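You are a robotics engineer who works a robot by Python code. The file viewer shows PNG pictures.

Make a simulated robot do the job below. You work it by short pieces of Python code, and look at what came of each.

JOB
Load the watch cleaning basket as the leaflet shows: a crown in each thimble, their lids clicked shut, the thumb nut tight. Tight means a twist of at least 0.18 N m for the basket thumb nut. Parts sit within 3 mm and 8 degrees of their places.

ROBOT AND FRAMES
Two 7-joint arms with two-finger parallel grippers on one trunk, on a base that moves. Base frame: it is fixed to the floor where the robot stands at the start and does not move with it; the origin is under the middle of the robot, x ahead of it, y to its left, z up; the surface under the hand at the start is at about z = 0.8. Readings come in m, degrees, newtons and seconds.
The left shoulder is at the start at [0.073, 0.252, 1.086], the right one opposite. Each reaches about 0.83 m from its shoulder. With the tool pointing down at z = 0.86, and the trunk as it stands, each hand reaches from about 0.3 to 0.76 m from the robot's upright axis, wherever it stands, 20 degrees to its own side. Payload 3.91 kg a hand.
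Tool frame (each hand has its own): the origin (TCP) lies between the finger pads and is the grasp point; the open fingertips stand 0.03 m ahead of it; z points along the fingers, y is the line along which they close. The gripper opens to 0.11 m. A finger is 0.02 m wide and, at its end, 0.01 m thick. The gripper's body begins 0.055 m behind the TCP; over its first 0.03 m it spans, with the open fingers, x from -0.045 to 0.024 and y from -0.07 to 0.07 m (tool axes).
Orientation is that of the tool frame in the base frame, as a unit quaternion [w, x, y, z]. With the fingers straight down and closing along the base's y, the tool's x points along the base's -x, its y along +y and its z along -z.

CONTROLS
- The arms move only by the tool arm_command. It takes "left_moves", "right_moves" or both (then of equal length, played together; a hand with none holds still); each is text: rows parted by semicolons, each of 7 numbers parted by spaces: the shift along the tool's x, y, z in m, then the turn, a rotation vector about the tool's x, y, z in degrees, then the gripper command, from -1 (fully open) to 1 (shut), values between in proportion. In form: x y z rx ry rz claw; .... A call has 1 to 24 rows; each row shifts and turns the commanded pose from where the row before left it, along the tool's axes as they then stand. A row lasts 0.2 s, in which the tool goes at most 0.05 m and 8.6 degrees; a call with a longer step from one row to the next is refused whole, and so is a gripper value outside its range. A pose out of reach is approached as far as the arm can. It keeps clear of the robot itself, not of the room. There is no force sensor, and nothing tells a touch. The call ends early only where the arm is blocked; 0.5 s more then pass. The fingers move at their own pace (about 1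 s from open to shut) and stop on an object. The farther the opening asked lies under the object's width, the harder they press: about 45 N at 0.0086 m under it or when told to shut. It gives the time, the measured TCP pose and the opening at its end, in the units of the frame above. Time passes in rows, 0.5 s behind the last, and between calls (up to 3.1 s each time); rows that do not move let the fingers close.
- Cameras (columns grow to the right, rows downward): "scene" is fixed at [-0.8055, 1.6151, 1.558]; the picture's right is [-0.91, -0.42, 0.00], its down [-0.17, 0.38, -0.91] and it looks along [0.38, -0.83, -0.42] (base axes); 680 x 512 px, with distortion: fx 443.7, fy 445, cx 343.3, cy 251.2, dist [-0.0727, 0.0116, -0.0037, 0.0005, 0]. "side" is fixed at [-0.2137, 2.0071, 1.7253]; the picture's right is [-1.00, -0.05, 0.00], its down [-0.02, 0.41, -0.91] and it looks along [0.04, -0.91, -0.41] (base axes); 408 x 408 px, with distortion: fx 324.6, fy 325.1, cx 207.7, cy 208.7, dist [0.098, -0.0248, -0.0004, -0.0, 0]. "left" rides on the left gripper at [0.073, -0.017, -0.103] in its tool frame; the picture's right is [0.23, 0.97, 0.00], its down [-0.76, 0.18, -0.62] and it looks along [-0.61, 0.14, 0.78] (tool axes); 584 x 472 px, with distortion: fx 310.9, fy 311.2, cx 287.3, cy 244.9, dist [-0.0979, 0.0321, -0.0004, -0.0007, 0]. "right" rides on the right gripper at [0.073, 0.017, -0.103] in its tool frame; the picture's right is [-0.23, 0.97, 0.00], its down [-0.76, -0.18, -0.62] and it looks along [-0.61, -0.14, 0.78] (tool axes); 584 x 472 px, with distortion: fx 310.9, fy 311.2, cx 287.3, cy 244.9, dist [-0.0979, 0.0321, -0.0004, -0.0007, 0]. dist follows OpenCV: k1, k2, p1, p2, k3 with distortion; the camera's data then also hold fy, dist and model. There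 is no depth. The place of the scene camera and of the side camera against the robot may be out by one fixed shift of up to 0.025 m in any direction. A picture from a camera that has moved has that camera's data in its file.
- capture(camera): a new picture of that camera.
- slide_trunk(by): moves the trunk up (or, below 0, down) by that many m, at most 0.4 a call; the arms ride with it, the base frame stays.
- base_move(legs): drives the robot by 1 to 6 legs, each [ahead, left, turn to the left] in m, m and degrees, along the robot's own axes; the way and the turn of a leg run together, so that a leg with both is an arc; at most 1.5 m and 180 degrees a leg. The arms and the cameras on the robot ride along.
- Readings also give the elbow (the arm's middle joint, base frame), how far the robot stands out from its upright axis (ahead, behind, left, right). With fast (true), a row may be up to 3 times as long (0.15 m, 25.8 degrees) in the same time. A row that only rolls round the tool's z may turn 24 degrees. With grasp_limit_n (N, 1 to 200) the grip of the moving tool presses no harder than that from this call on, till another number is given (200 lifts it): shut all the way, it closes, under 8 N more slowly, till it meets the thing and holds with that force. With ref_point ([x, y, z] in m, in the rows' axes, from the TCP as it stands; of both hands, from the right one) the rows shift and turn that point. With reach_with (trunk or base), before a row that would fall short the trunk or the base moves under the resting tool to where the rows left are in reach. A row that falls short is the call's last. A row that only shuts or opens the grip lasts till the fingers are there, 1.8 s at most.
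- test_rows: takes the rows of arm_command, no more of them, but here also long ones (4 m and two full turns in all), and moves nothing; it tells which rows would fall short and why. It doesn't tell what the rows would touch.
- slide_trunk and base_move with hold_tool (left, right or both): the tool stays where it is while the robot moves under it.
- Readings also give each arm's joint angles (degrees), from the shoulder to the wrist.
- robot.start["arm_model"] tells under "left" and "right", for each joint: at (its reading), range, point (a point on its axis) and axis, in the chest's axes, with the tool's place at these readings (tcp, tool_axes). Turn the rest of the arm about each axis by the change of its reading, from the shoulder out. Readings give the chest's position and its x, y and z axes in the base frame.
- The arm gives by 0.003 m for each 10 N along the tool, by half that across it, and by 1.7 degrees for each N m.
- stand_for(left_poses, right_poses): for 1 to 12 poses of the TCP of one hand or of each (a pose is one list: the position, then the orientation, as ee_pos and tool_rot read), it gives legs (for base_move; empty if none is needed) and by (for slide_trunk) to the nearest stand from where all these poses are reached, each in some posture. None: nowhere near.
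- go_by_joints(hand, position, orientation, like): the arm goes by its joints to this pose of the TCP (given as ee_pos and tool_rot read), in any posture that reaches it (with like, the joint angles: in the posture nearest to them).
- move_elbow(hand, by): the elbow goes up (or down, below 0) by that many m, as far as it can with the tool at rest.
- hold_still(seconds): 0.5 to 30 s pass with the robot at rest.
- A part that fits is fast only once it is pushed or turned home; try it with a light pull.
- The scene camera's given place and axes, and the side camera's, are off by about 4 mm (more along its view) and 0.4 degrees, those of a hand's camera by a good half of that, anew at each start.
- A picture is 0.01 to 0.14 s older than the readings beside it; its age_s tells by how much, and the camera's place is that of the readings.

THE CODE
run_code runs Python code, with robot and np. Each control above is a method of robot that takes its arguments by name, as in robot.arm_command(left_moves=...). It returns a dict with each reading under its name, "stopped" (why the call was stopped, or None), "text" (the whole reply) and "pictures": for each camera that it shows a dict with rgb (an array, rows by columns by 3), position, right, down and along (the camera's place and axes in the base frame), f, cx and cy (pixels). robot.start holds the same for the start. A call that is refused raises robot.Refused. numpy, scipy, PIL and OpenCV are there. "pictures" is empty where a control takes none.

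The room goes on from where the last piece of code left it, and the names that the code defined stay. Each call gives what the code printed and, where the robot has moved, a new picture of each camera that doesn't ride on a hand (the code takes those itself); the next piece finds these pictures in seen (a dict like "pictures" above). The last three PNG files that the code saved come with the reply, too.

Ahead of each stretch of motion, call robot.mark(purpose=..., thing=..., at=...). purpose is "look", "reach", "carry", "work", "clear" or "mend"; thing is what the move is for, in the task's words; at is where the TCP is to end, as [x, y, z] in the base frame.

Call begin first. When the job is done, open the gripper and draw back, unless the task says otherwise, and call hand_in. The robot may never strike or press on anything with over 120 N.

Request:
begin()

```text
The code runs in /workdir/runs/start0.
time_s: 0.0
left_ee_pos: [0.4804, 0.1883, 1.0759]
left_tool_rot: [-0.001, -0.001, 1.0, -0.001]
left_width: 0.1101
left_joint angles: [128.5, 38.1, -68.7, 102.1, 102.5, -113.9, 67.9]
left_elbow: [0.3472, 0.4343, 1.1367]
right_ee_pos: [0.3943, -0.1783, 1.1248]
right_tool_rot: [0.0, 0.001, 1.0, 0.001]
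right_width: 0.11
right_joint angles: [136.2, 39.9, -65.5, 113.8, -62.9, 115.2, -97.3]
right_elbow: [0.3322, -0.4427, 1.1715]
trunk travel left (down, up): [-0.35, 0.164]
robot x, y, heading: [0.0011, 0.0008, 0.1]
stands out: [0.529, 0.306, 0.51, 0.518]
chest position: [0.0564, -0.0, 1.0964]
chest axes: [[0.8595, 0.0, -0.5112], [0.0, 1.0, 0.0], [0.5112, 0.0, 0.8595]]
at 0 s; pictures: scene, side
```

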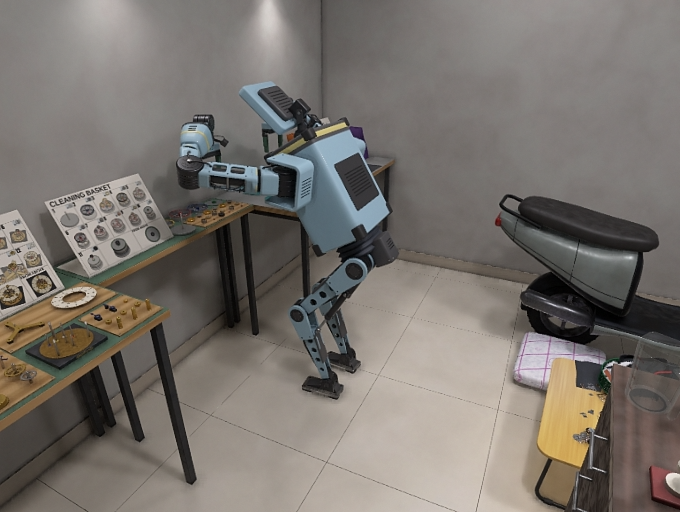

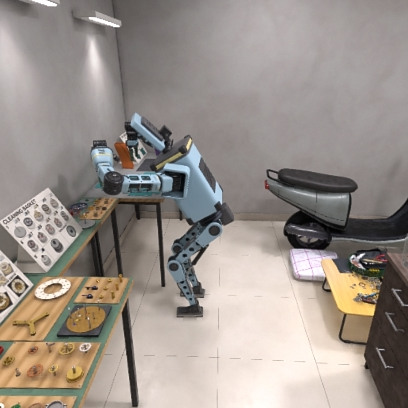

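```python
from PIL import Image
import cv2, os
print(os.getcwd())
print({k:v for k,v in robot.start.items() if k not in ('pictures',)})
def save(p,name,scale=1,crop=None):
    im=Image.fromarray(np.asarray(p['rgb']).astype(np.uint8))
    if crop: im=im.crop(crop)
    if scale!=1: im=im.resize((int(im.width*scale),int(im.height*scale)),Image.LANCZOS)
    im.save(name)
L=robot.capture(camera='left'); R=robot.capture(camera='right')
print(L['text'])
L=L['pictures']['left'];R=R['pictures']['right']
print({k:v for k,v in L.items() if k!='rgb'})
save(L,'L0.png',2);save(R,'R0.png',2)
S=robot.start['pictures']['scene']
save(S,'S0.png',4,(30,160,290,300))
```

```text
/workdir/runs/start0
{'stopped': None, 'text': 'time_s: 0.0\nleft_ee_pos: [0.4804, 0.1883, 1.0759]\nleft_tool_rot: [-0.001, -0.001, 1.0, -0.001]\nleft_width: 0.1101\nleft_joint angles: [128.5, 38.1, -68.7, 102.1, 102.5, -113.9, 67.9]\nleft_elbow: [0.3472, 0.4343, 1.1367]\nright_ee_pos: [0.3943, -0.1783, 1.1248]\nright_tool_rot: [0.0, 0.001, 1.0, 0.001]\nright_width: 0.11\nright_joint angles: [136.2, 39.9, -65.5, 113.8, -62.9, 115.2, -97.3]\nright_elbow: [0.3322, -0.4427, 1.1715]\ntrunk travel left (down, up): [-0.35, 0.164]\nrobot x, y, heading: [0.0011, 0.0008, 0.1]\nstands out: [0.529, 0.306, 0.51, 0.518]\nchest position: [0.0564, -0.0, 1.0964]\nchest axes: [[0.8595, 0.0, -0.5112], [0.0, 1.0, 0.0], [0.5112, 0.0, 0.8595]]', 'time_s': 0.0, 'left_ee_pos': [0.4804, 0.1883, 1.0759], 'left_tool_rot': [-0.001, -0.001, 1.0, -0.001], 'left_width': 0.1101, 'left_joint angles': [128.5, 38.1, -68.7, 102.1, 102.5, -113.9, 67.9], 'left_elbow': [0.3472, 0.4343, 1.1367], 'right_ee_pos': [0.3943, -0.1783, 1.1248], 'right_tool_rot': [0.0, 0.001, 1.0, 0.001], 'right_width': 0.11, 'right_joint angles': [136.2, 39.9, -65.5, 113.8, -62.9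, 115.2, -97.3], 'right_elbow': [0.3322, -0.4427, 1.1715], 'trunk travel left (down, up)': [-0.35, 0.164], 'robot x, y, heading': [0.0011, 0.0008, 0.1], 'stands out': [0.529, 0.306, 0.51, 0.518], 'chest position': [0.0564, -0.0, 1.0964], 'chest axes': [[0.8595, 0.0, -0.5112], [0.0, 1.0, 0.0], [0.5112, 0.0, 0.8595]], 'arm_model': {'left': {'at': [128.53, 38.09, -68.65, 102.12, 102.51, -113.92, 67.94], 'range': [[-66.0, 170.0], [-23.0, 147.0], [-147.0, 147.0], [2.0, 144.0], [-164.0, 164.0], [-115.0, 115.0], [-172.0, 172.0]], 'point': [[0.02, 0.182, 0.0], [0.02, 0.252, 0.0], [0.0815, 0.3136, 0.049], [0.2316, 0.4353, 0.1825], [0.2597, 0.3656, 0.2525], [0.2782, 0.1888, 0.3623], [0.3063, 0.1887, 0.315]], 'axis': [[0.0, -1.0, 0.0], [-0.6229, 0.0, 0.7823], [-0.6157, -0.6168, -0.4903], [0.7559, -0.2865, -0.5887], [-0.0884, 0.8462, -0.5254], [-0.7971, -0.3764, -0.4722], [-0.5103, 0.0016, 0.86]], 'slides': [False, False, False, False, False, False, False], 'tcp': [0.3752, 0.1885, 0.1989], 'tool_axes': [[-0.86, -0.0009, -0.5103], [0.0, 1.0, -0.0018], [0.5103, -0.0016, -0.86]]}, 'right': {'at': [136.24, 39.92, -65.48, 113.77, -62.92, 115.16, -97.25], 'range': [[-66.0, 170.0], [-23.0, 147.0], [-147.0, 147.0], [2.0, 144.0], [-164.0, 164.0], [-115.0, 115.0], [-172.0, 172.0]], 'point': [[0.02, -0.182, 0.0], [0.02, -0.252, 0.0], [0.073, -0.3161, 0.0553], [0.1997, -0.4446, 0.2056], [0.2038, -0.3656, 0.2712], [0.1791, -0.1782, 0.3601], [0.2072, -0.1781, 0.3128]], 'axis': [[0.0, -1.0, 0.0], [0.7222, 0.0, -0.6917], [0.5305, -0.6418, 0.5539], [-0.8413, -0.3183, 0.437], [-0.1185, 0.8972, 0.4254], [-0.8526, 0.1277, -0.5068], [0.5111, 0.0011, -0.8595]], 'slides': [False, False, False, False, False, False, False], 'tcp': [0.2762, -0.178, 0.1967], 'tool_axes': [[-0.8595, 0.0015, -0.5111], [0.0007,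 1.0, 0.0017], [0.5111, 0.0011, -0.8595]]}}}
taken
{'position': array([0.406 , 0.1714, 1.1799]), 'right': array([-2.286e-01,  9.735e-01, -7.000e-04]), 'down': array([0.7626, 0.1796, 0.6214]), 'along': array([ 0.6052,  0.1416, -0.7834]), 'f': 310.9, 'cx': 287.3, 'cy': 244.9, 'fy': 311.2, 'dist': array([-0.0979,  0.0321, -0.0004, -0.0007,  0.    ]), 'model': 'radial', 'age_s': 0.05}
at 0 s; pictures: L0.png, R0.png, S0.png
```

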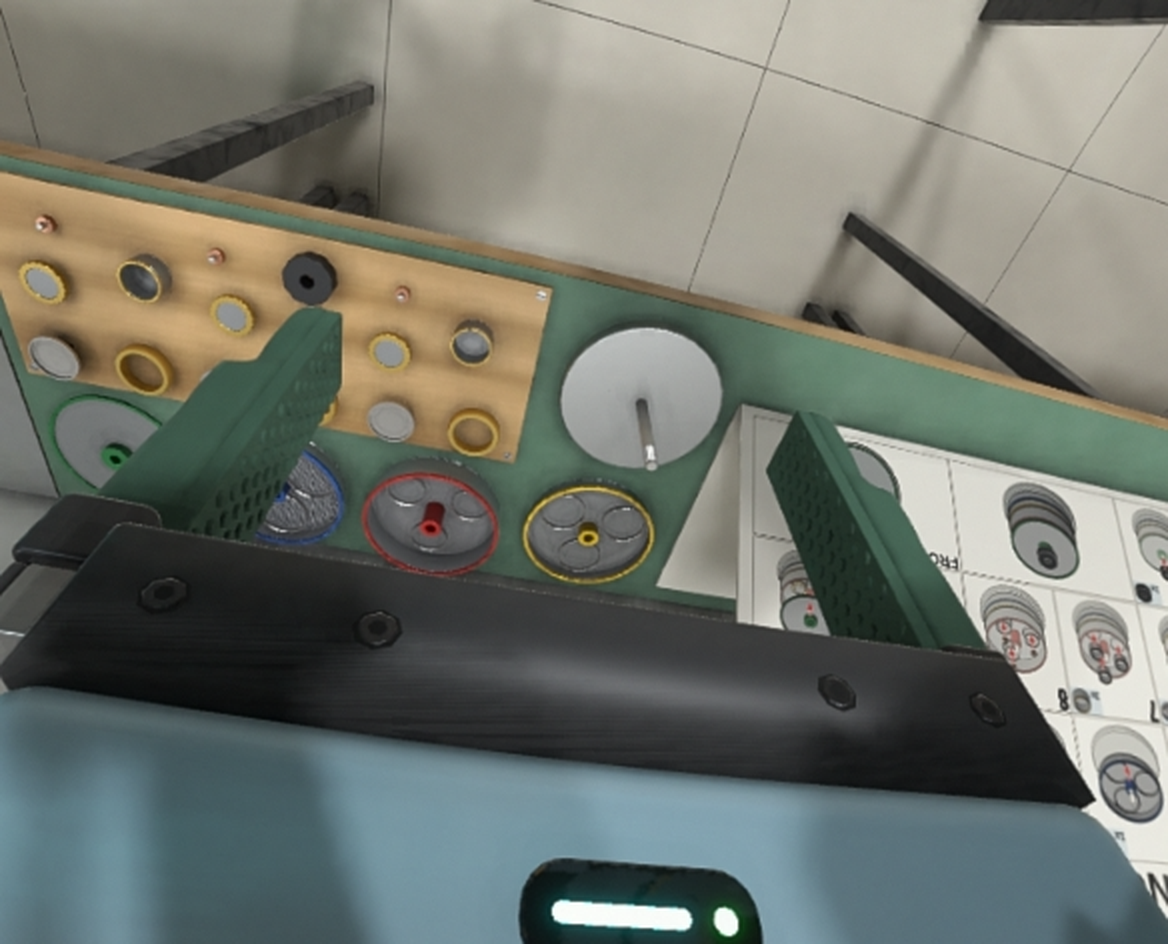

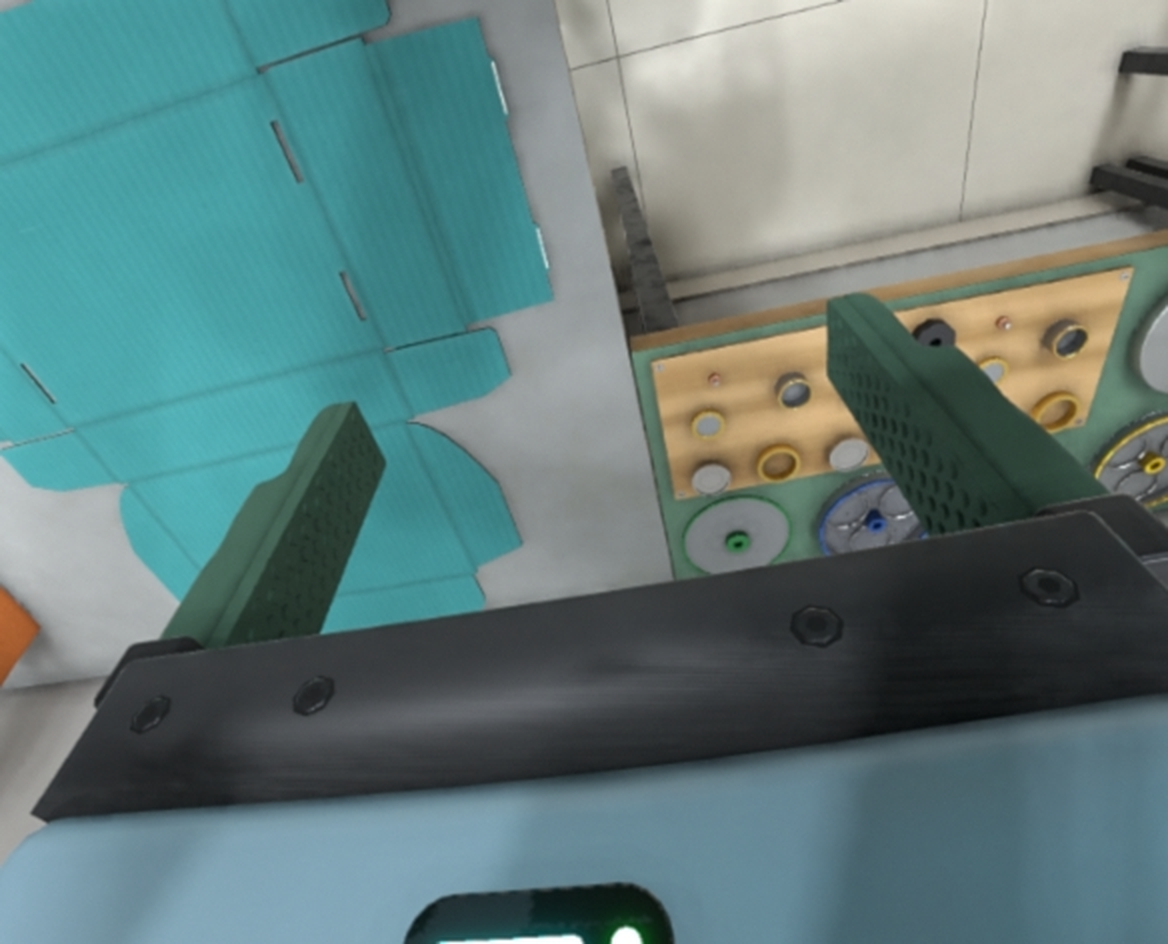

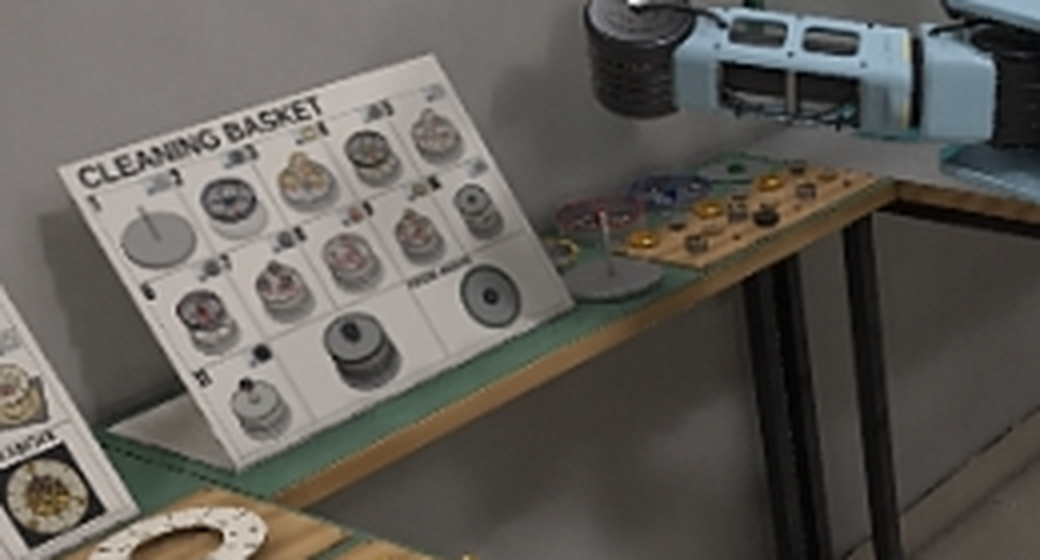

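```python
from scipy.spatial.transform import Rotation as Rot
from scipy.optimize import least_squares
np.set_printoptions(precision=4,suppress=True,linewidth=150)
def Kof(p): return np.array([[p['f'],0,p['cx']],[0,p.get('fy',p['f']),p['cy']],[0,0,1.]])
def Rc(p): return np.stack([p['right'],p['down'],p['along']],1)
def ray(p,uv):
    n=cv2.undistortPointsIter(np.array([[uv]],float),Kof(p),np.array(p['dist'],float),None,None,(3,100,1e-9))[0,0]
    d=Rc(p)@np.array([n[0],n[1],1]); return d/np.linalg.norm(d)
def onz(p,uv,z):
    d=ray(p,uv);o=np.array(p['position']); return o+d*(z-o[2])/d[2]
def proj(p,X):
    X=np.atleast_2d(np.array(X,float)); c=(X-np.array(p['position']))@Rc(p)
    x=c[:,0]/c[:,2];y=c[:,1]/c[:,2];k1,k2,p1,p2,k3=p['dist'];r2=x*x+y*y
    g=1+k1*r2+k2*r2**2+k3*r2**3
    xd=x*g+2*p1*x*y+p2*(r2+2*x*x); yd=y*g+p1*(r2+2*y*y)+2*p2*x*y
    return np.stack([p['f']*xd+p['cx'],p.get('fy',p['f'])*yd+p['cy']],1)
def tri(obs):
    A=np.zeros((3,3));b=np.zeros(3)
    for p,uv in obs:
        d=ray(p,uv);M=np.eye(3)-np.outer(d,d);A+=M;b+=M@np.array(p['position'])
    X=np.linalg.solve(A,b)
    return X,[np.round(proj(p,X)[0]-uv,1) for p,uv in obs]
def h(u,v,s=2): return ((u+.5)/s-.5,(v+.5)/s-.5)
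for n,a,b in [('screw',(541,294),(1126,275)),('screw2',(508,455),(1080,422)),('crown3',(402,294),(1004,323)),('crown1',(44,223),(714,379)),('green hub',(116,456),(738,542)),('yellowhub',(588,537),(1153,464)),('nut',(308,281),(934,337))]:
    print(n,tri([(L,h(*a)),(R,h(*b))]))
S=robot.start['pictures']['scene'];D=robot.start['pictures']['side']
print({k:v for k,v in S.items() if k!='rgb'})
def hs(u,v): return (30+(u+.5)/4-.5,160+(v+.5)/4-.5)
print('leaf corner BR',tri([(L,h(741,405)),(S,hs(576,308))]))
print('spindle top',tri([(L,h(651,466)),(S,hs(603,213))]))
for n,q in [('BL',(238,470)),('BR',(576,308))]:
    print(n,onz(S,hs(*q),0.8))
save(D,'D0.png',6,(0,170,140,290))
```

```text
screw (array([0.5434, 0.1831, 0.8154]), [array([ 0.6, -1.4]), array([-0.3,  1.4])])
screw2 (array([0.6666, 0.1832, 0.815 ]), [array([ 0.2, -0.4]), array([-0. ,  0.4])])
crown3 (array([0.5618, 0.101 , 0.8163]), [array([ 0.4, -1.2]), array([-0.1,  1.1])])
crown1 (array([ 0.5629, -0.1117,  0.8145]), [array([ 0.3, -1.4]), array([0. , 1.1])])
green hub (array([ 0.7344, -0.1057,  0.8144]), [array([ 0.2, -0.5]), array([0. , 0.5])])
yellowhub (array([0.7239, 0.2566, 0.8213]), [array([ 0.3, -1. ]), array([0.1, 1. ])])
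nut (array([0.5609, 0.0471, 0.8225]), [array([ 0.8, -2.8]), array([-0.1,  2.4])])
{'position': array([-0.8055,  1.6151,  1.558 ]), 'right': array([-0.9096, -0.4155,  0.    ]), 'down': array([-0.1732,  0.3791, -0.909 ]), 'along': array([ 0.3777, -0.8268, -0.4168]), 'f': 443.7, 'cx': 343.3, 'cy': 251.2, 'fy': 445.0, 'dist': array([-0.0727,  0.0116, -0.0037,  0.0005,  0.    ]), 'model': 'radial', 'age_s': 0.049}
leaf corner BR (array([0.5873, 0.3279, 0.823 ]), [array([0.3, 1.1]), array([0.3, 0.2])])
spindle top (array([0.5945, 0.2591, 0.9066]), [array([0.7, 2.8]), array([0.6, 0.4])])
BL [0.6416 0.7173 0.8   ]
BR [0.6334 0.2869 0.8   ]
at 0 s; pictures: D0.png
```

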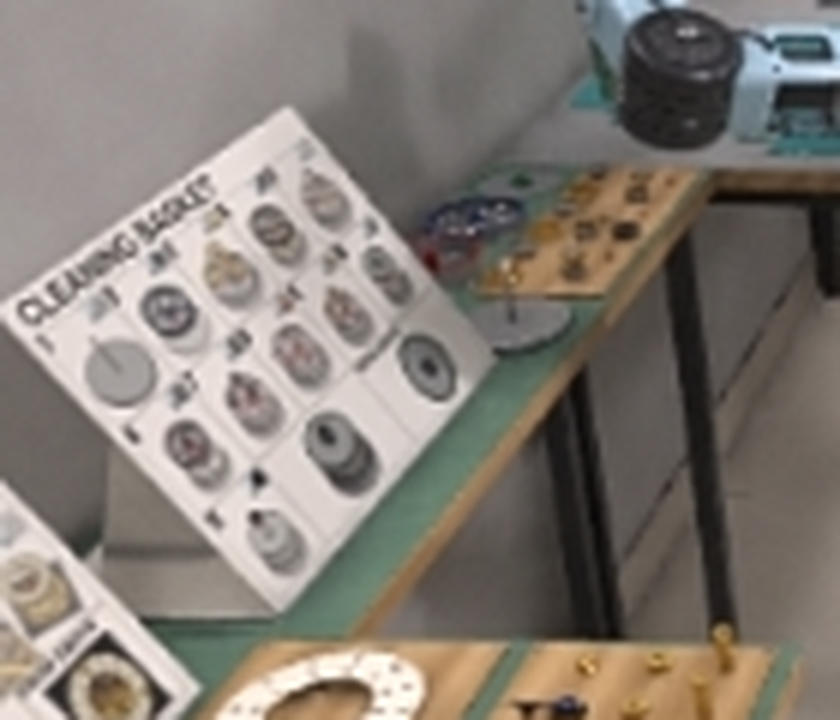

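```python
def hd(u,v): return ((u+.5)/6-.5,170+(v+.5)/6-.5)
for n,a,b in [('BL',(238,470),(282,615)),('BR',(576,308),(496,364)),('TR',(432,54),(289,106)),('TL',(59,168),(-3,310))]:
    print(n,tri([(S,hs(*a)),(D,hd(*b))]))
def q2R(q): return Rot.from_quat([q[1],q[2],q[3],q[0]]).as_matrix()
def R2q(M):
    q=Rot.from_matrix(M).as_quat(); return [q[3],q[0],q[1],q[2]]
st=robot.start
CAM={}
for hnd,p in (('left',L),('right',R)):
    Rt=q2R(st[hnd+'_tool_rot']);pt=np.array(st[hnd+'_ee_pos'])
    CAM[hnd]=(Rt.T@(p['position']-pt),Rt.T@Rc(p))
    print(CAM[hnd])
save(L,'L0a.png',5,(0,80,290,300));save(L,'L0b.png',5,(170,140,400,300))
```

```text
BL (array([0.6034, 0.7429, 0.8163]), [array([-0.2,  1.1]), array([ 0. , -0.9])])
BR (array([0.6177, 0.3036, 0.8036]), [array([-0.2,  1.1]), array([ 0. , -0.9])])
TR (array([0.7628, 0.3096, 1.0752]), [array([-0.2,  1.1]), array([ 0. , -0.9])])
TL (array([0.7572, 0.7385, 1.0778]), [array([-0.3,  1.5]), array([ 0. , -1.2])])
(array([ 0.0746, -0.017 , -0.1038]), array([[ 0.2267, -0.7617, -0.607 ],
       [ 0.974 ,  0.1768,  0.142 ],
       [-0.0008, -0.6233,  0.7819]]))
(array([ 0.0725,  0.0167, -0.1011]), array([[-0.2276, -0.7621, -0.6062],
       [ 0.9738, -0.1771, -0.143 ],
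       [ 0.0015, -0.6228,  0.7824]]))
at 0 s; pictures: L0a.png, L0b.png
```

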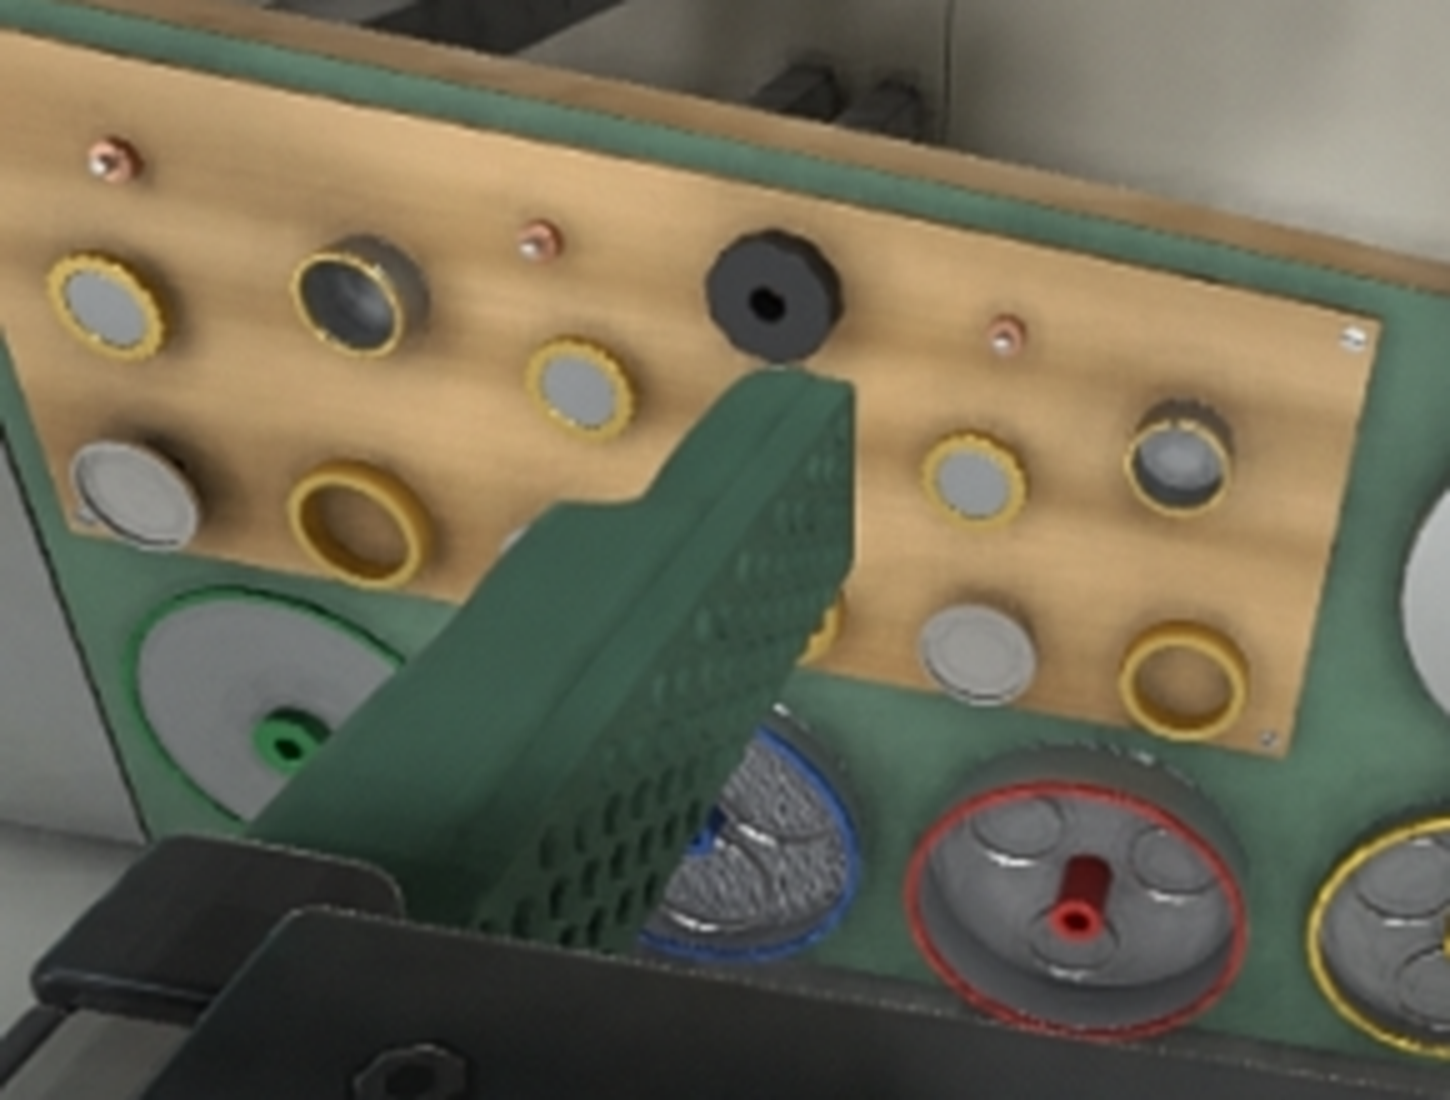

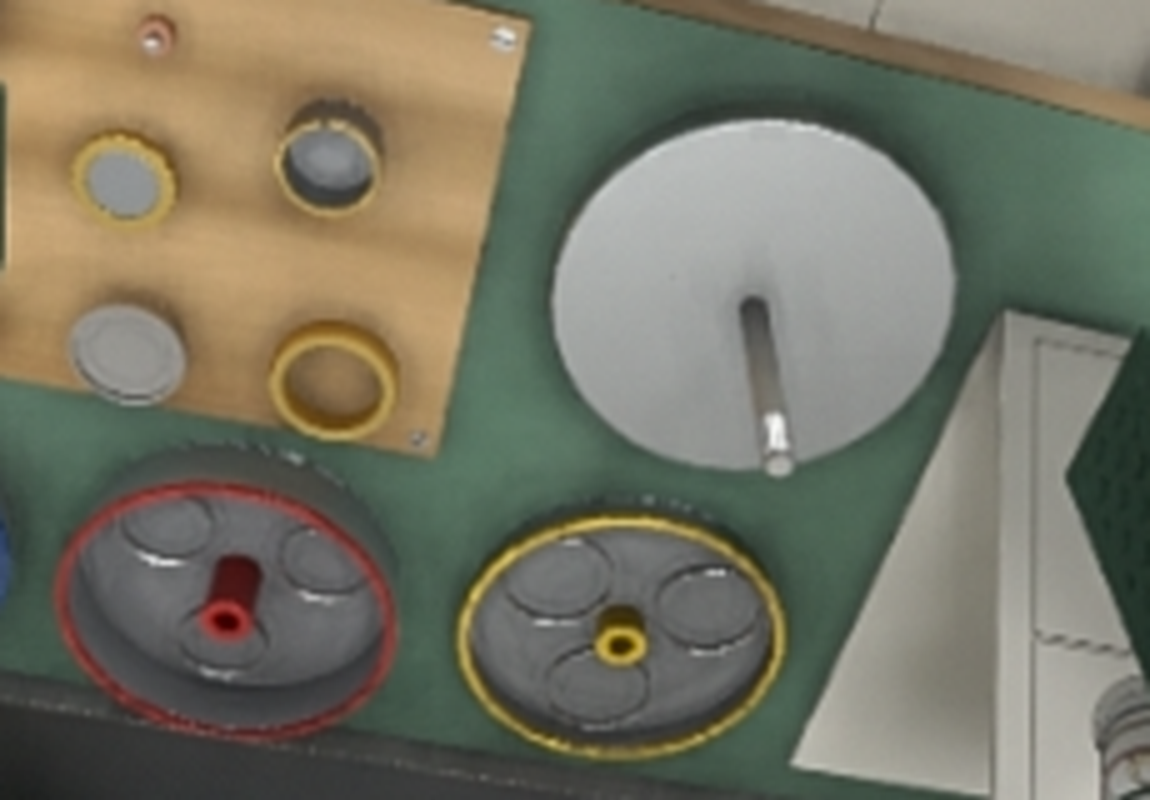

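```python
CAMN={'left':(np.array([0.073,-0.017,-0.103]),CAM['left'][1]),'right':(np.array([0.073,0.017,-0.103]),CAM['right'][1])}
RD=np.diag([-1.,1,-1])
def Rz(a): return Rot.from_euler('z',a,degrees=True).as_matrix()
def Ry(a): return Rot.from_euler('y',a,degrees=True).as_matrix()
def Rx(a): return Rot.from_euler('x',a,degrees=True).as_matrix()
def fakecam(hand,p,Rt):
    c=dict(L); t,M=CAMN[hand]; c['position']=np.array(p)+Rt@t; W=Rt@M
    c['right'],c['down'],c['along']=W[:,0],W[:,1],W[:,2]; return c
mask=np.zeros((472,584),np.uint8)
for poly in ([(0,275),(30,247),(52,247),(110,182),(128,180),(150,153),(171,155),(170,198),(128,271),(380,308),(415,318),(383,235),(400,204),(418,210),(492,325),(547,400),(584,440),(584,472),(0,472)],):
    cv2.fillPoly(mask,[np.array(poly,np.int32)],1)
BL,BR,TR,TL=map(np.array,([0.605,0.743,0.81],[0.605,0.315,0.81],[0.76,0.315,1.075],[0.76,0.743,1.075]))
def lf(u,v): return BL+(BR-BL)*u+(TL-BL)*v
pts=np.array([lf(u,v) for u in np.linspace(.03,.97,15) for v in np.linspace(.33,.87,8)]+[lf(u,v) for u in np.linspace(.03,.2,3) for v in np.linspace(.05,.3,3)])
res=[]
for pitch in range(20,70,5):
  for yaw in (-10,0,10,20,30):
   for roll in (0,-13):
    Rt=Rz(yaw)@Ry(-pitch)@RD@Rz(roll)
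    for cx in np.arange(.36,.56,.03):
      for cy in np.arange(.35,.6,.04):
        for cz in np.arange(1.0,1.3,.04):
            p=np.array([cx,cy,cz])-Rt@CAMN['left'][0]
            c=fakecam('left',p,Rt);uv=proj(c,pts)
            ok=(uv[:,0]>3)&(uv[:,0]<580)&(uv[:,1]>3)&(uv[:,1]<468)
            u=np.clip(uv.round().astype(int),0,[583,471]);ok&=mask[u[:,1],u[:,0]]==0
            if ok.mean()>.97:
                a=cv2.contourArea(cv2.convexHull(uv.astype(np.float32)))
                res.append((a,ok.mean(),pitch,yaw,roll,p.round(3)))
res.sort(key=lambda r:-r[0])
for r in res[:15]: print(r)
qd=R2q(RD)
for hnd in ('left','right'):
  for P in ([0.734,-0.106,0.84],[0.73,0.02,0.85],[0.724,0.257,0.85],[0.59,0.26,0.95],[0.59,0.26,0.84],[0.563,-0.11,0.84]):
    r=robot.stand_for(**{hnd+'_poses':[P+qd]}); print(hnd,P,r['text'])
```

```text
code4:27: RuntimeWarning: invalid value encountered in cast
  u=np.clip(uv.round().astype(int),0,[583,471]);ok&=mask[u[:,1],u[:,0]]==0
(74677.97343075884, np.float64(0.9767441860465116), 20, 0, 0, array([0.614, 0.487, 1.168]))
(72616.56019936601, np.float64(0.9767441860465116), 25, 0, 0, array([0.59 , 0.407, 1.138]))
(70754.17407762454, np.float64(0.9767441860465116), 20, 0, 0, array([0.614, 0.447, 1.168]))
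(70510.30603534896, np.float64(0.9767441860465116), 50, 0, 0, array([0.486, 0.447, 1.11 ]))
(69111.22581573598, np.float64(0.9767441860465116), 30, -10, 0, array([0.536, 0.467, 1.147]))
(68502.38772022205, np.float64(0.9767441860465116), 30, 0, 0, array([0.565, 0.407, 1.147]))
(68453.98303022068, np.float64(0.9767441860465116), 25, 0, 0, array([0.59 , 0.447, 1.178]))
(68334.42156551607, np.float64(0.9922480620155039), 20, -10, 0, array([0.585, 0.429, 1.168]))
(68318.42824205694, np.float64(0.9767441860465116), 35, 0, 0, array([0.539, 0.447, 1.157]))
(66840.85355823563, np.float64(0.9922480620155039), 20, 0, 0, array([0.614, 0.407, 1.168]))
(66205.86519494487, np.float64(0.9767441860465116), 30, 0, 0, array([0.565, 0.447, 1.187]))
(65999.97117138827, np.float64(0.9767441860465116), 25, -10, 0, array([0.561, 0.468, 1.178]))
(65898.22775989273, np.float64(0.9922480620155039), 25, -10, 0, array([0.561, 0.428, 1.178]))
(65121.52752626454, np.float64(0.9767441860465116), 35, -10, 0, array([0.51 , 0.466, 1.157]))
(65078.432769835825, np.float64(0.9767441860465116), 40, 0, 0, array([0.512, 0.447, 1.168]))
left [0.734, -0.106, 0.84] legs: [[0.0, 0.0, -60.0]]
by: 0.0
left [0.73, 0.02, 0.85] legs: [[0.075, 0.075, 0.0], [0.0, 0.0, -30.0]]
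by: -0.1
left [0.724, 0.257, 0.85] legs: [[0.075, 0.075, 0.0], [0.0, 0.0, -15.0]]
by: 0.0
left [0.59, 0.26, 0.95] legs: []
by: 0.0
left [0.59, 0.26, 0.84] legs: []
by: -0.1
left [0.563, -0.11, 0.84] legs: [[0.0, 0.0, -30.0]]
by: 0.0
right [0.734, -0.106, 0.84] legs: [[0.15, 0.15, 0.0]]
by: 0.0
right [0.73, 0.02, 0.85] legs: [[0.15, 0.15, 0.0]]
by: -0.1
right [0.724, 0.257, 0.85] legs: [[0.225, 0.225, 0.0]]
by: 0.0
right [0.59, 0.26, 0.95] legs: [[0.15, 0.225, 0.0]]
by: 0.0
right [0.59, 0.26, 0.84] legs: [[0.15, 0.15, 0.0]]
by: -0.1
right [0.563, -0.11, 0.84] legs: []
by: 0.0
at 0 s; pictures: scene, side
```

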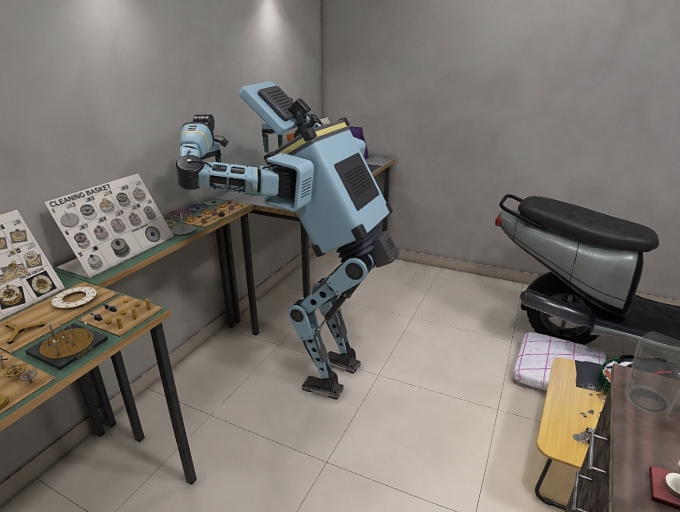

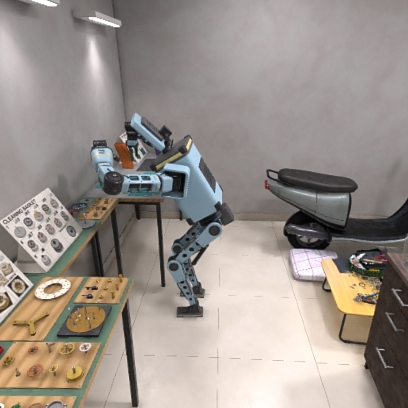

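```python
import time, pickle
ST=dict(robot.start)
CMD={hh:[np.array(ST[hh+'_ee_pos']),RD.copy(),-1.0] for hh in ('left','right')}
def claw(w): return float(np.clip(1-2*w/0.11,-1,1))
def seg(p0,R0,p1,R1,g0,g1,step=0.045,dang=8.0,n=None):
    rv=Rot.from_matrix(R0.T@R1).as_rotvec(degrees=True)
    roll_only=np.linalg.norm(rv[:2])<1e-6 and np.linalg.norm(p1-p0)<1e-6
    if n is None: n=max(1,int(np.ceil(max(np.linalg.norm(p1-p0)/step,np.linalg.norm(rv)/dang)-1e-9)))
    return [(p0+(p1-p0)*k/n,R0@Rot.from_rotvec(rv*k/n,degrees=True).as_matrix(),g0+(g1-g0)*k/n) for k in range(1,n+1)]
def rows_of(hand,poses,start=None):
    p,Rm,g=start or CMD[hand];out=[]
    for p1,R1,g1 in poses:
        d=Rm.T@(p1-p);rv=Rot.from_matrix(Rm.T@R1).as_rotvec(degrees=True)
        out.append(' '.join(['%.6f'%v for v in d]+['%.4f'%v for v in rv]+['%.4f'%g1]));p,Rm=p1,R1
    return '; '.join(out)
def path(hand,*wps):
    p,Rm,g=CMD[hand];out=[]
    for w in wps:
        p1=np.array(w.get('p',p),float);R1=w.get('R',Rm);g1=w.get('g',g)
        out+=seg(p,Rm,p1,R1,g1 if w.get('gnow') else g,g1,w.get('step',.045),w.get('dang',8.),w.get('n'));p,Rm,g=p1,R1,g1
    return out
def report(r,hand):
    p=np.array(r[hand+'_ee_pos']);M=q2R(r[hand+'_tool_rot'])
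    print(hand,'t=%.1f'%r['time_s'],'pos',p,'err mm',((p-CMD[hand][0])*1000).round(1),'rot err',Rot.from_matrix(M@CMD[hand][1].T).as_rotvec(degrees=True).round(2),'w',r[hand+'_width'],'stopped',r['stopped'],'q',r[hand+'_joint angles'])
LOG=[]
def run(hand,poses,**kw):
    global ST
    for i in range(0,len(poses),24):
        ch=poses[i:i+24]
        r=robot.arm_command(**{hand+'_moves':rows_of(hand,ch)},**kw)
        CMD[hand]=[ch[-1][0].copy(),ch[-1][1].copy(),ch[-1][2]];ST=r;LOG.append((hand,[x.copy() if hasattr(x,'copy') else x for x in CMD[hand]],{k:v for k,v in r.items() if k!='pictures'}))
        if r['stopped']: print(r['text']);break
    report(r,hand);return r
def test(hand,poses): print(robot.test_rows(**{hand+'_moves':rows_of(hand,poses)})['text'])
PICS={}
def cap(hand,name):
    p=robot.capture(camera=hand)['pictures'][hand]
    if hand in('left','right'):
        p['ee']=np.array(ST[hand+'_ee_pos']);p['eeR']=q2R(ST[hand+'_tool_rot']);p['cmd']=[CMD[hand][0].copy(),CMD[hand][1].copy()];p['hand']=hand;p['w']=ST[hand+'_width']
    PICS[name]=p;return p
for nm,p,hh in (('L0',L,'left'),('R0',R,'right')):
    p['ee']=np.array(ST[hh+'_ee_pos']);p['eeR']=q2R(ST[hh+'_tool_rot']);p['cmd']=[CMD[hh][0].copy(),CMD[hh][1].copy()];p['hand']=hh;p['w']=.11;PICS[nm]=p
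for uv in ((556,0),(632,345),(672,580)): print('side table edge',onz(R,h(*uv),0.805))
for uv in ((0,140),(1168,412)): print('bench edge',onz(L,h(*uv),0.805))
print('table corner',tri([(S,(394,158)),(D,(163,199))]), onz(S,(394,158),.805),onz(D,(163,199),.805),onz(S,(170,311),.805),onz(D,(133,280),.805))
Rl=Ry(-30)@RD
test('left',path('left',dict(p=[0.56,0.44,1.16],R=Rl)))
c=fakecam('left',[0.56,0.44,1.16],Rl);im=np.array(L['rgb']).copy()
for u in np.linspace(0,1,6): cv2.polylines(im,[proj(c,[lf(u,v) for v in np.linspace(0,.88,10)]).astype(np.int32)],False,(255,0,0),1)
for v in (0,.3,.59,.88): cv2.polylines(im,[proj(c,[lf(u,v) for u in np.linspace(0,1,10)]).astype(np.int32)],False,(255,0,0),1)
Image.fromarray(im).save('sim.png')
```

```text
side table edge [ 0.3108 -0.1696  0.805 ]
side table edge [ 0.5249 -0.1665  0.805 ]
side table edge [ 0.779  -0.1716  0.805 ]
bench edge [ 0.5259 -0.1314  0.805 ]
bench edge [0.5218 0.6533 0.805 ]
table corner (array([ 0.0141, -0.2173,  0.9664]), [array([-47.3,  29. ]), array([ 27.9, -21.8])]) [ 0.2262 -1.5611  0.805 ] [ 0.2203 -0.1863  0.805 ] [0.1882 0.7661 0.805 ] [0.1892 0.7839 0.805 ]
every row is in reach
at 0 s; pictures: scene, side, sim.png
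```

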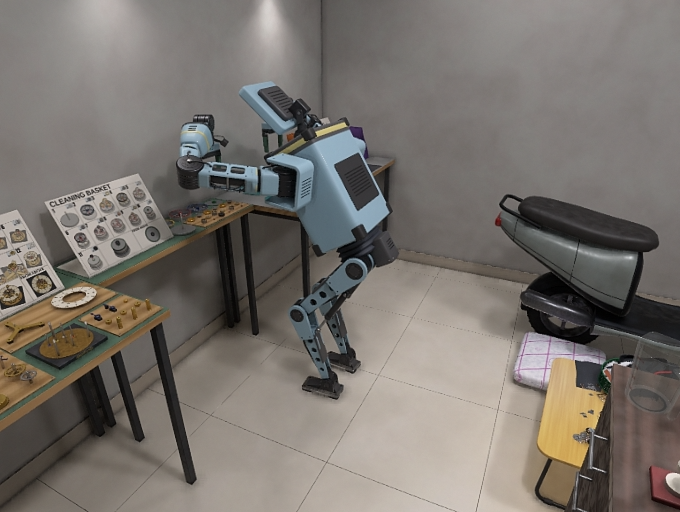

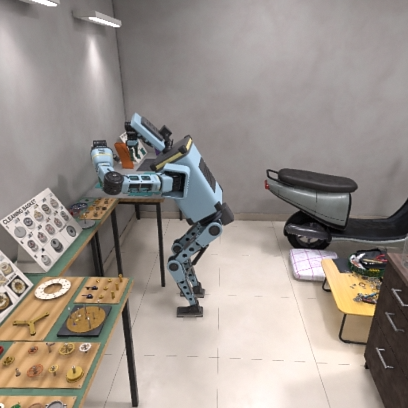

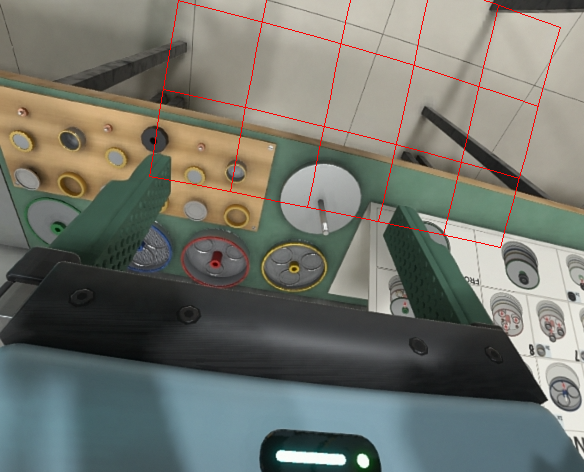

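```python
robot.mark(purpose='look',thing='leaflet',at=[0.56,0.44,1.155])
r=run('left',path('left',dict(p=[0.56,0.44,1.155],R=Rl)))
def rect(p,fn,W,H):
    U,V=np.meshgrid(np.linspace(0,1,W),np.linspace(1,0,H))
    X=fn(U.ravel()[:,None],V.ravel()[:,None]);uv=proj(p,X).astype(np.float32)
    return cv2.remap(np.asarray(p['rgb']).astype(np.float32),uv[:,0].reshape(H,W),uv[:,1].reshape(H,W),cv2.INTER_LANCZOS4)
def capn(hand,name,n=6):
    p=cap(hand,name);acc=np.asarray(p['rgb']).astype(np.float32)
    for i in range(n-1): acc+=robot.capture(camera=hand)['pictures'][hand]['rgb']
    p['rgb']=acc/n;return p
def sv(a,name): Image.fromarray(np.clip(a,0,255).astype(np.uint8)).save(name)
A=capn('left','L1')
save(A,'L1.png',2)
sv(rect(A,lambda u,v:lf(u*1.1-.05,v*1.1-.08),1540,1100),'leaf.png')
print(A['position'],CMD['left'][0]+Rl@CAMN['left'][0],A['ee']+A['eeR']@CAMN['left'][0])
```

```text
left t=2.0 pos [0.5599 0.4412 1.153 ] err mm [-0.1  1.2 -2. ] rot err [-0.33  0.09 -0.09] w 0.1101 stopped None q [142.0, 65.5, -77.5, 90.8, 86.8, -94.6, 24.8]
[0.4447 0.4244 1.2079] [0.4453 0.423  1.2077] [0.4452 0.4247 1.206 ]
at 2 s; pictures: scene, side, L1.png, leaf.png
```

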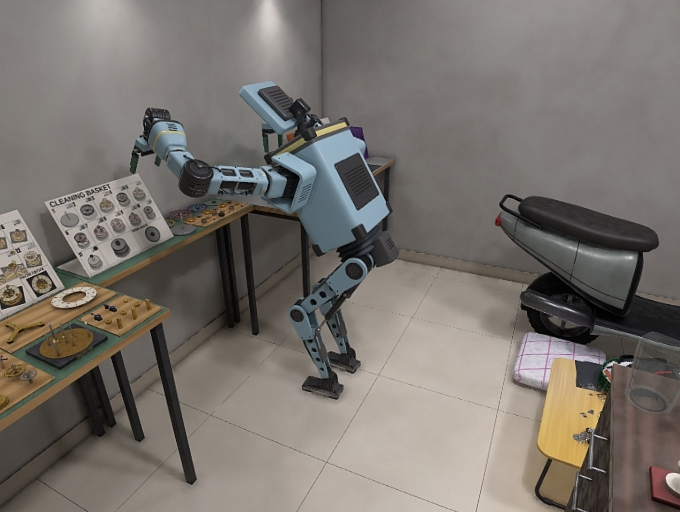

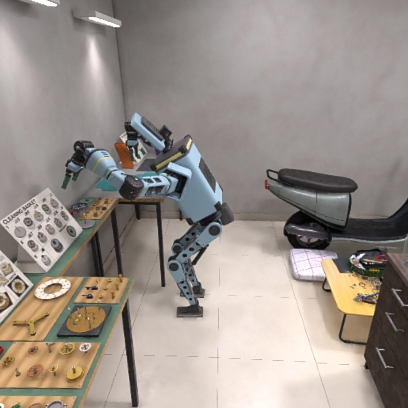

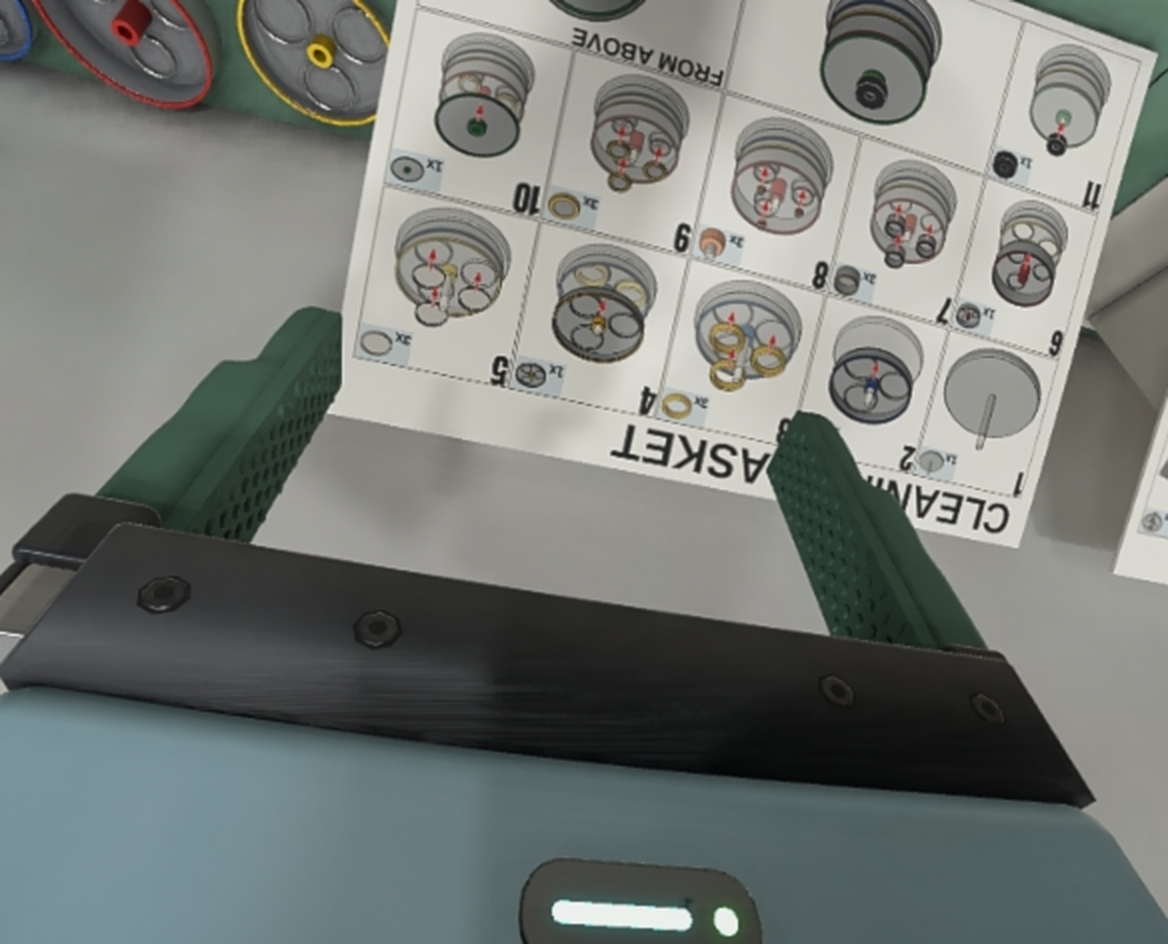

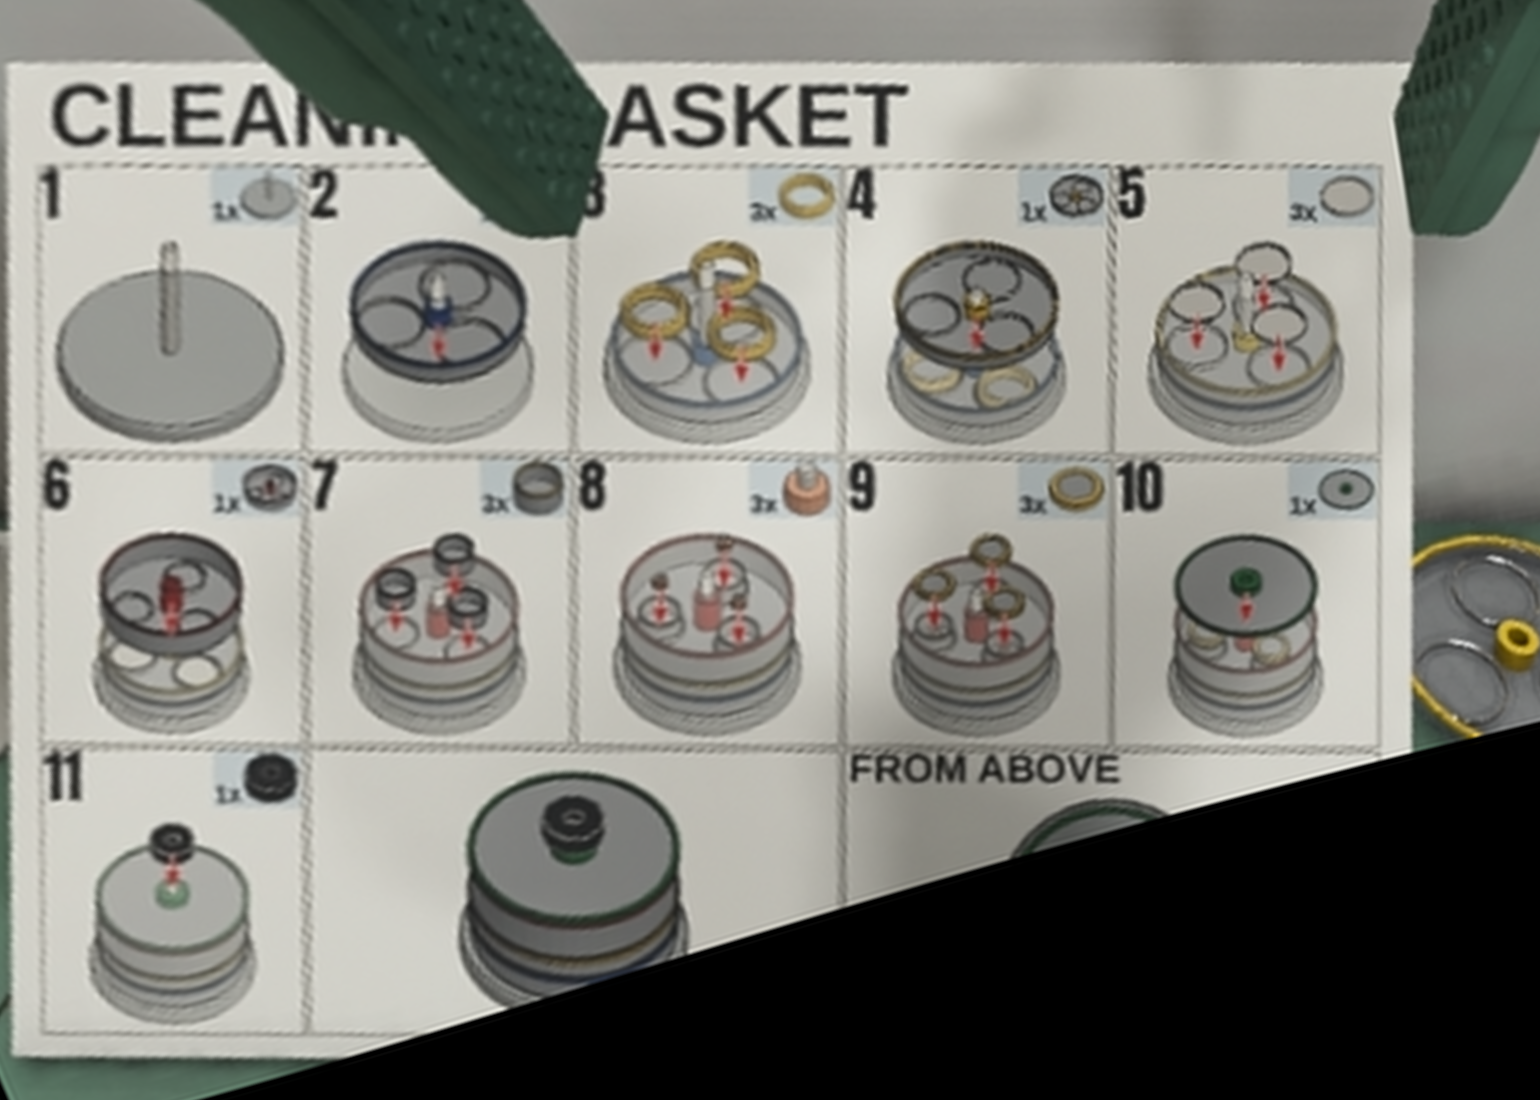

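```python
sv(rect(A,lambda u,v:lf(.36+u*.62,.5+v*.38),1600,700),'leafa.png')
sv(rect(A,lambda u,v:lf(.15+u*.8,.24+v*.34),1800,560),'leafb.png')
AM=robot.start['arm_model']
def fk(hand,q,full=False):
    m=AM[hand];Rm=np.eye(3);t=np.zeros(3);pts=[]
    for i in range(7):
        a=np.array(m['axis'][i]);c=np.array(m['point'][i]);Ri=Rot.from_rotvec(a/np.linalg.norm(a)*np.radians(q[i]-m['at'][i])).as_matrix()
        pts.append(Rm@c+t)
        t=t+Rm@(c-Ri@c);Rm=Rm@Ri
    P=Rm@np.array(m['tcp'])+t;T=Rm@np.array(m['tool_axes']).T
    return (P,T,pts) if full else (P,T)
def chest(r): return np.array(r['chest position']),np.array(r['chest axes']).T
cp,cR=chest(ST)
P,T,pts=fk('left',ST['left_joint angles'],True);print(cp+cR@P,ST['left_ee_pos'],cp+cR@pts[3],ST['left_elbow']);print(cR@T,q2R(ST['left_tool_rot']))
print(ST['text'])
print([fk('right',robot.start['right_joint angles'],True)[2]])
```

```text
[0.5603 0.4404 1.1538] [0.5599, 0.4412, 1.153] [0.2253 0.5426 1.1533] [0.2238, 0.5432, 1.1508]
[[-0.867   0.0027  0.4982]
 [ 0.0001  1.     -0.0053]
 [-0.4982 -0.0046 -0.867 ]] [[-0.8668  0.0015  0.4986]
 [-0.0015  1.     -0.0058]
 [-0.4986 -0.0058 -0.8668]]
time_s: 2.0
left_ee_pos: [0.5599, 0.4412, 1.153]
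left_tool_rot: [0.258, 0.0, 0.966, -0.003]
left_width: 0.1101
left_joint angles: [142.0, 65.5, -77.5, 90.8, 86.8, -94.6, 24.8]
left_elbow: [0.2238, 0.5432, 1.1508]
right_ee_pos: [0.3944, -0.1786, 1.1247]
right_tool_rot: [0.0, 0.001, 1.0, 0.001]
right_width: 0.11
right_joint angles: [136.1, 40.0, -65.5, 113.8, -63.0, 115.1, -97.3]
right_elbow: [0.3322, -0.4427, 1.1715]
left joints allow a turn about the tool's z of: [190.0, -140.0]
trunk travel left (down, up): [-0.35, 0.164]
robot x, y, heading: [0.0011, 0.0008, 0.1]
stands out: [0.583, 0.306, 0.61, 0.519]
chest position: [0.057, -0.0001, 1.0975]
chest axes: [[0.8599, 0.0001, -0.5104], [0.0, 1.0, 0.0002], [0.5104, -0.0002, 0.8599]]
[[array([ 0.02 , -0.182,  0.   ]), array([ 0.02 , -0.252,  0.   ]), array([ 0.0731, -0.3161,  0.0553]), array([ 0.1999, -0.4445,  0.2055]), array([ 0.204 , -0.3654,  0.271 ]), array([ 0.1793, -0.178 ,  0.3598]), array([ 0.2074, -0.1779,  0.3125])]]
at 2 s; pictures: leafa.png, leafb.png
```

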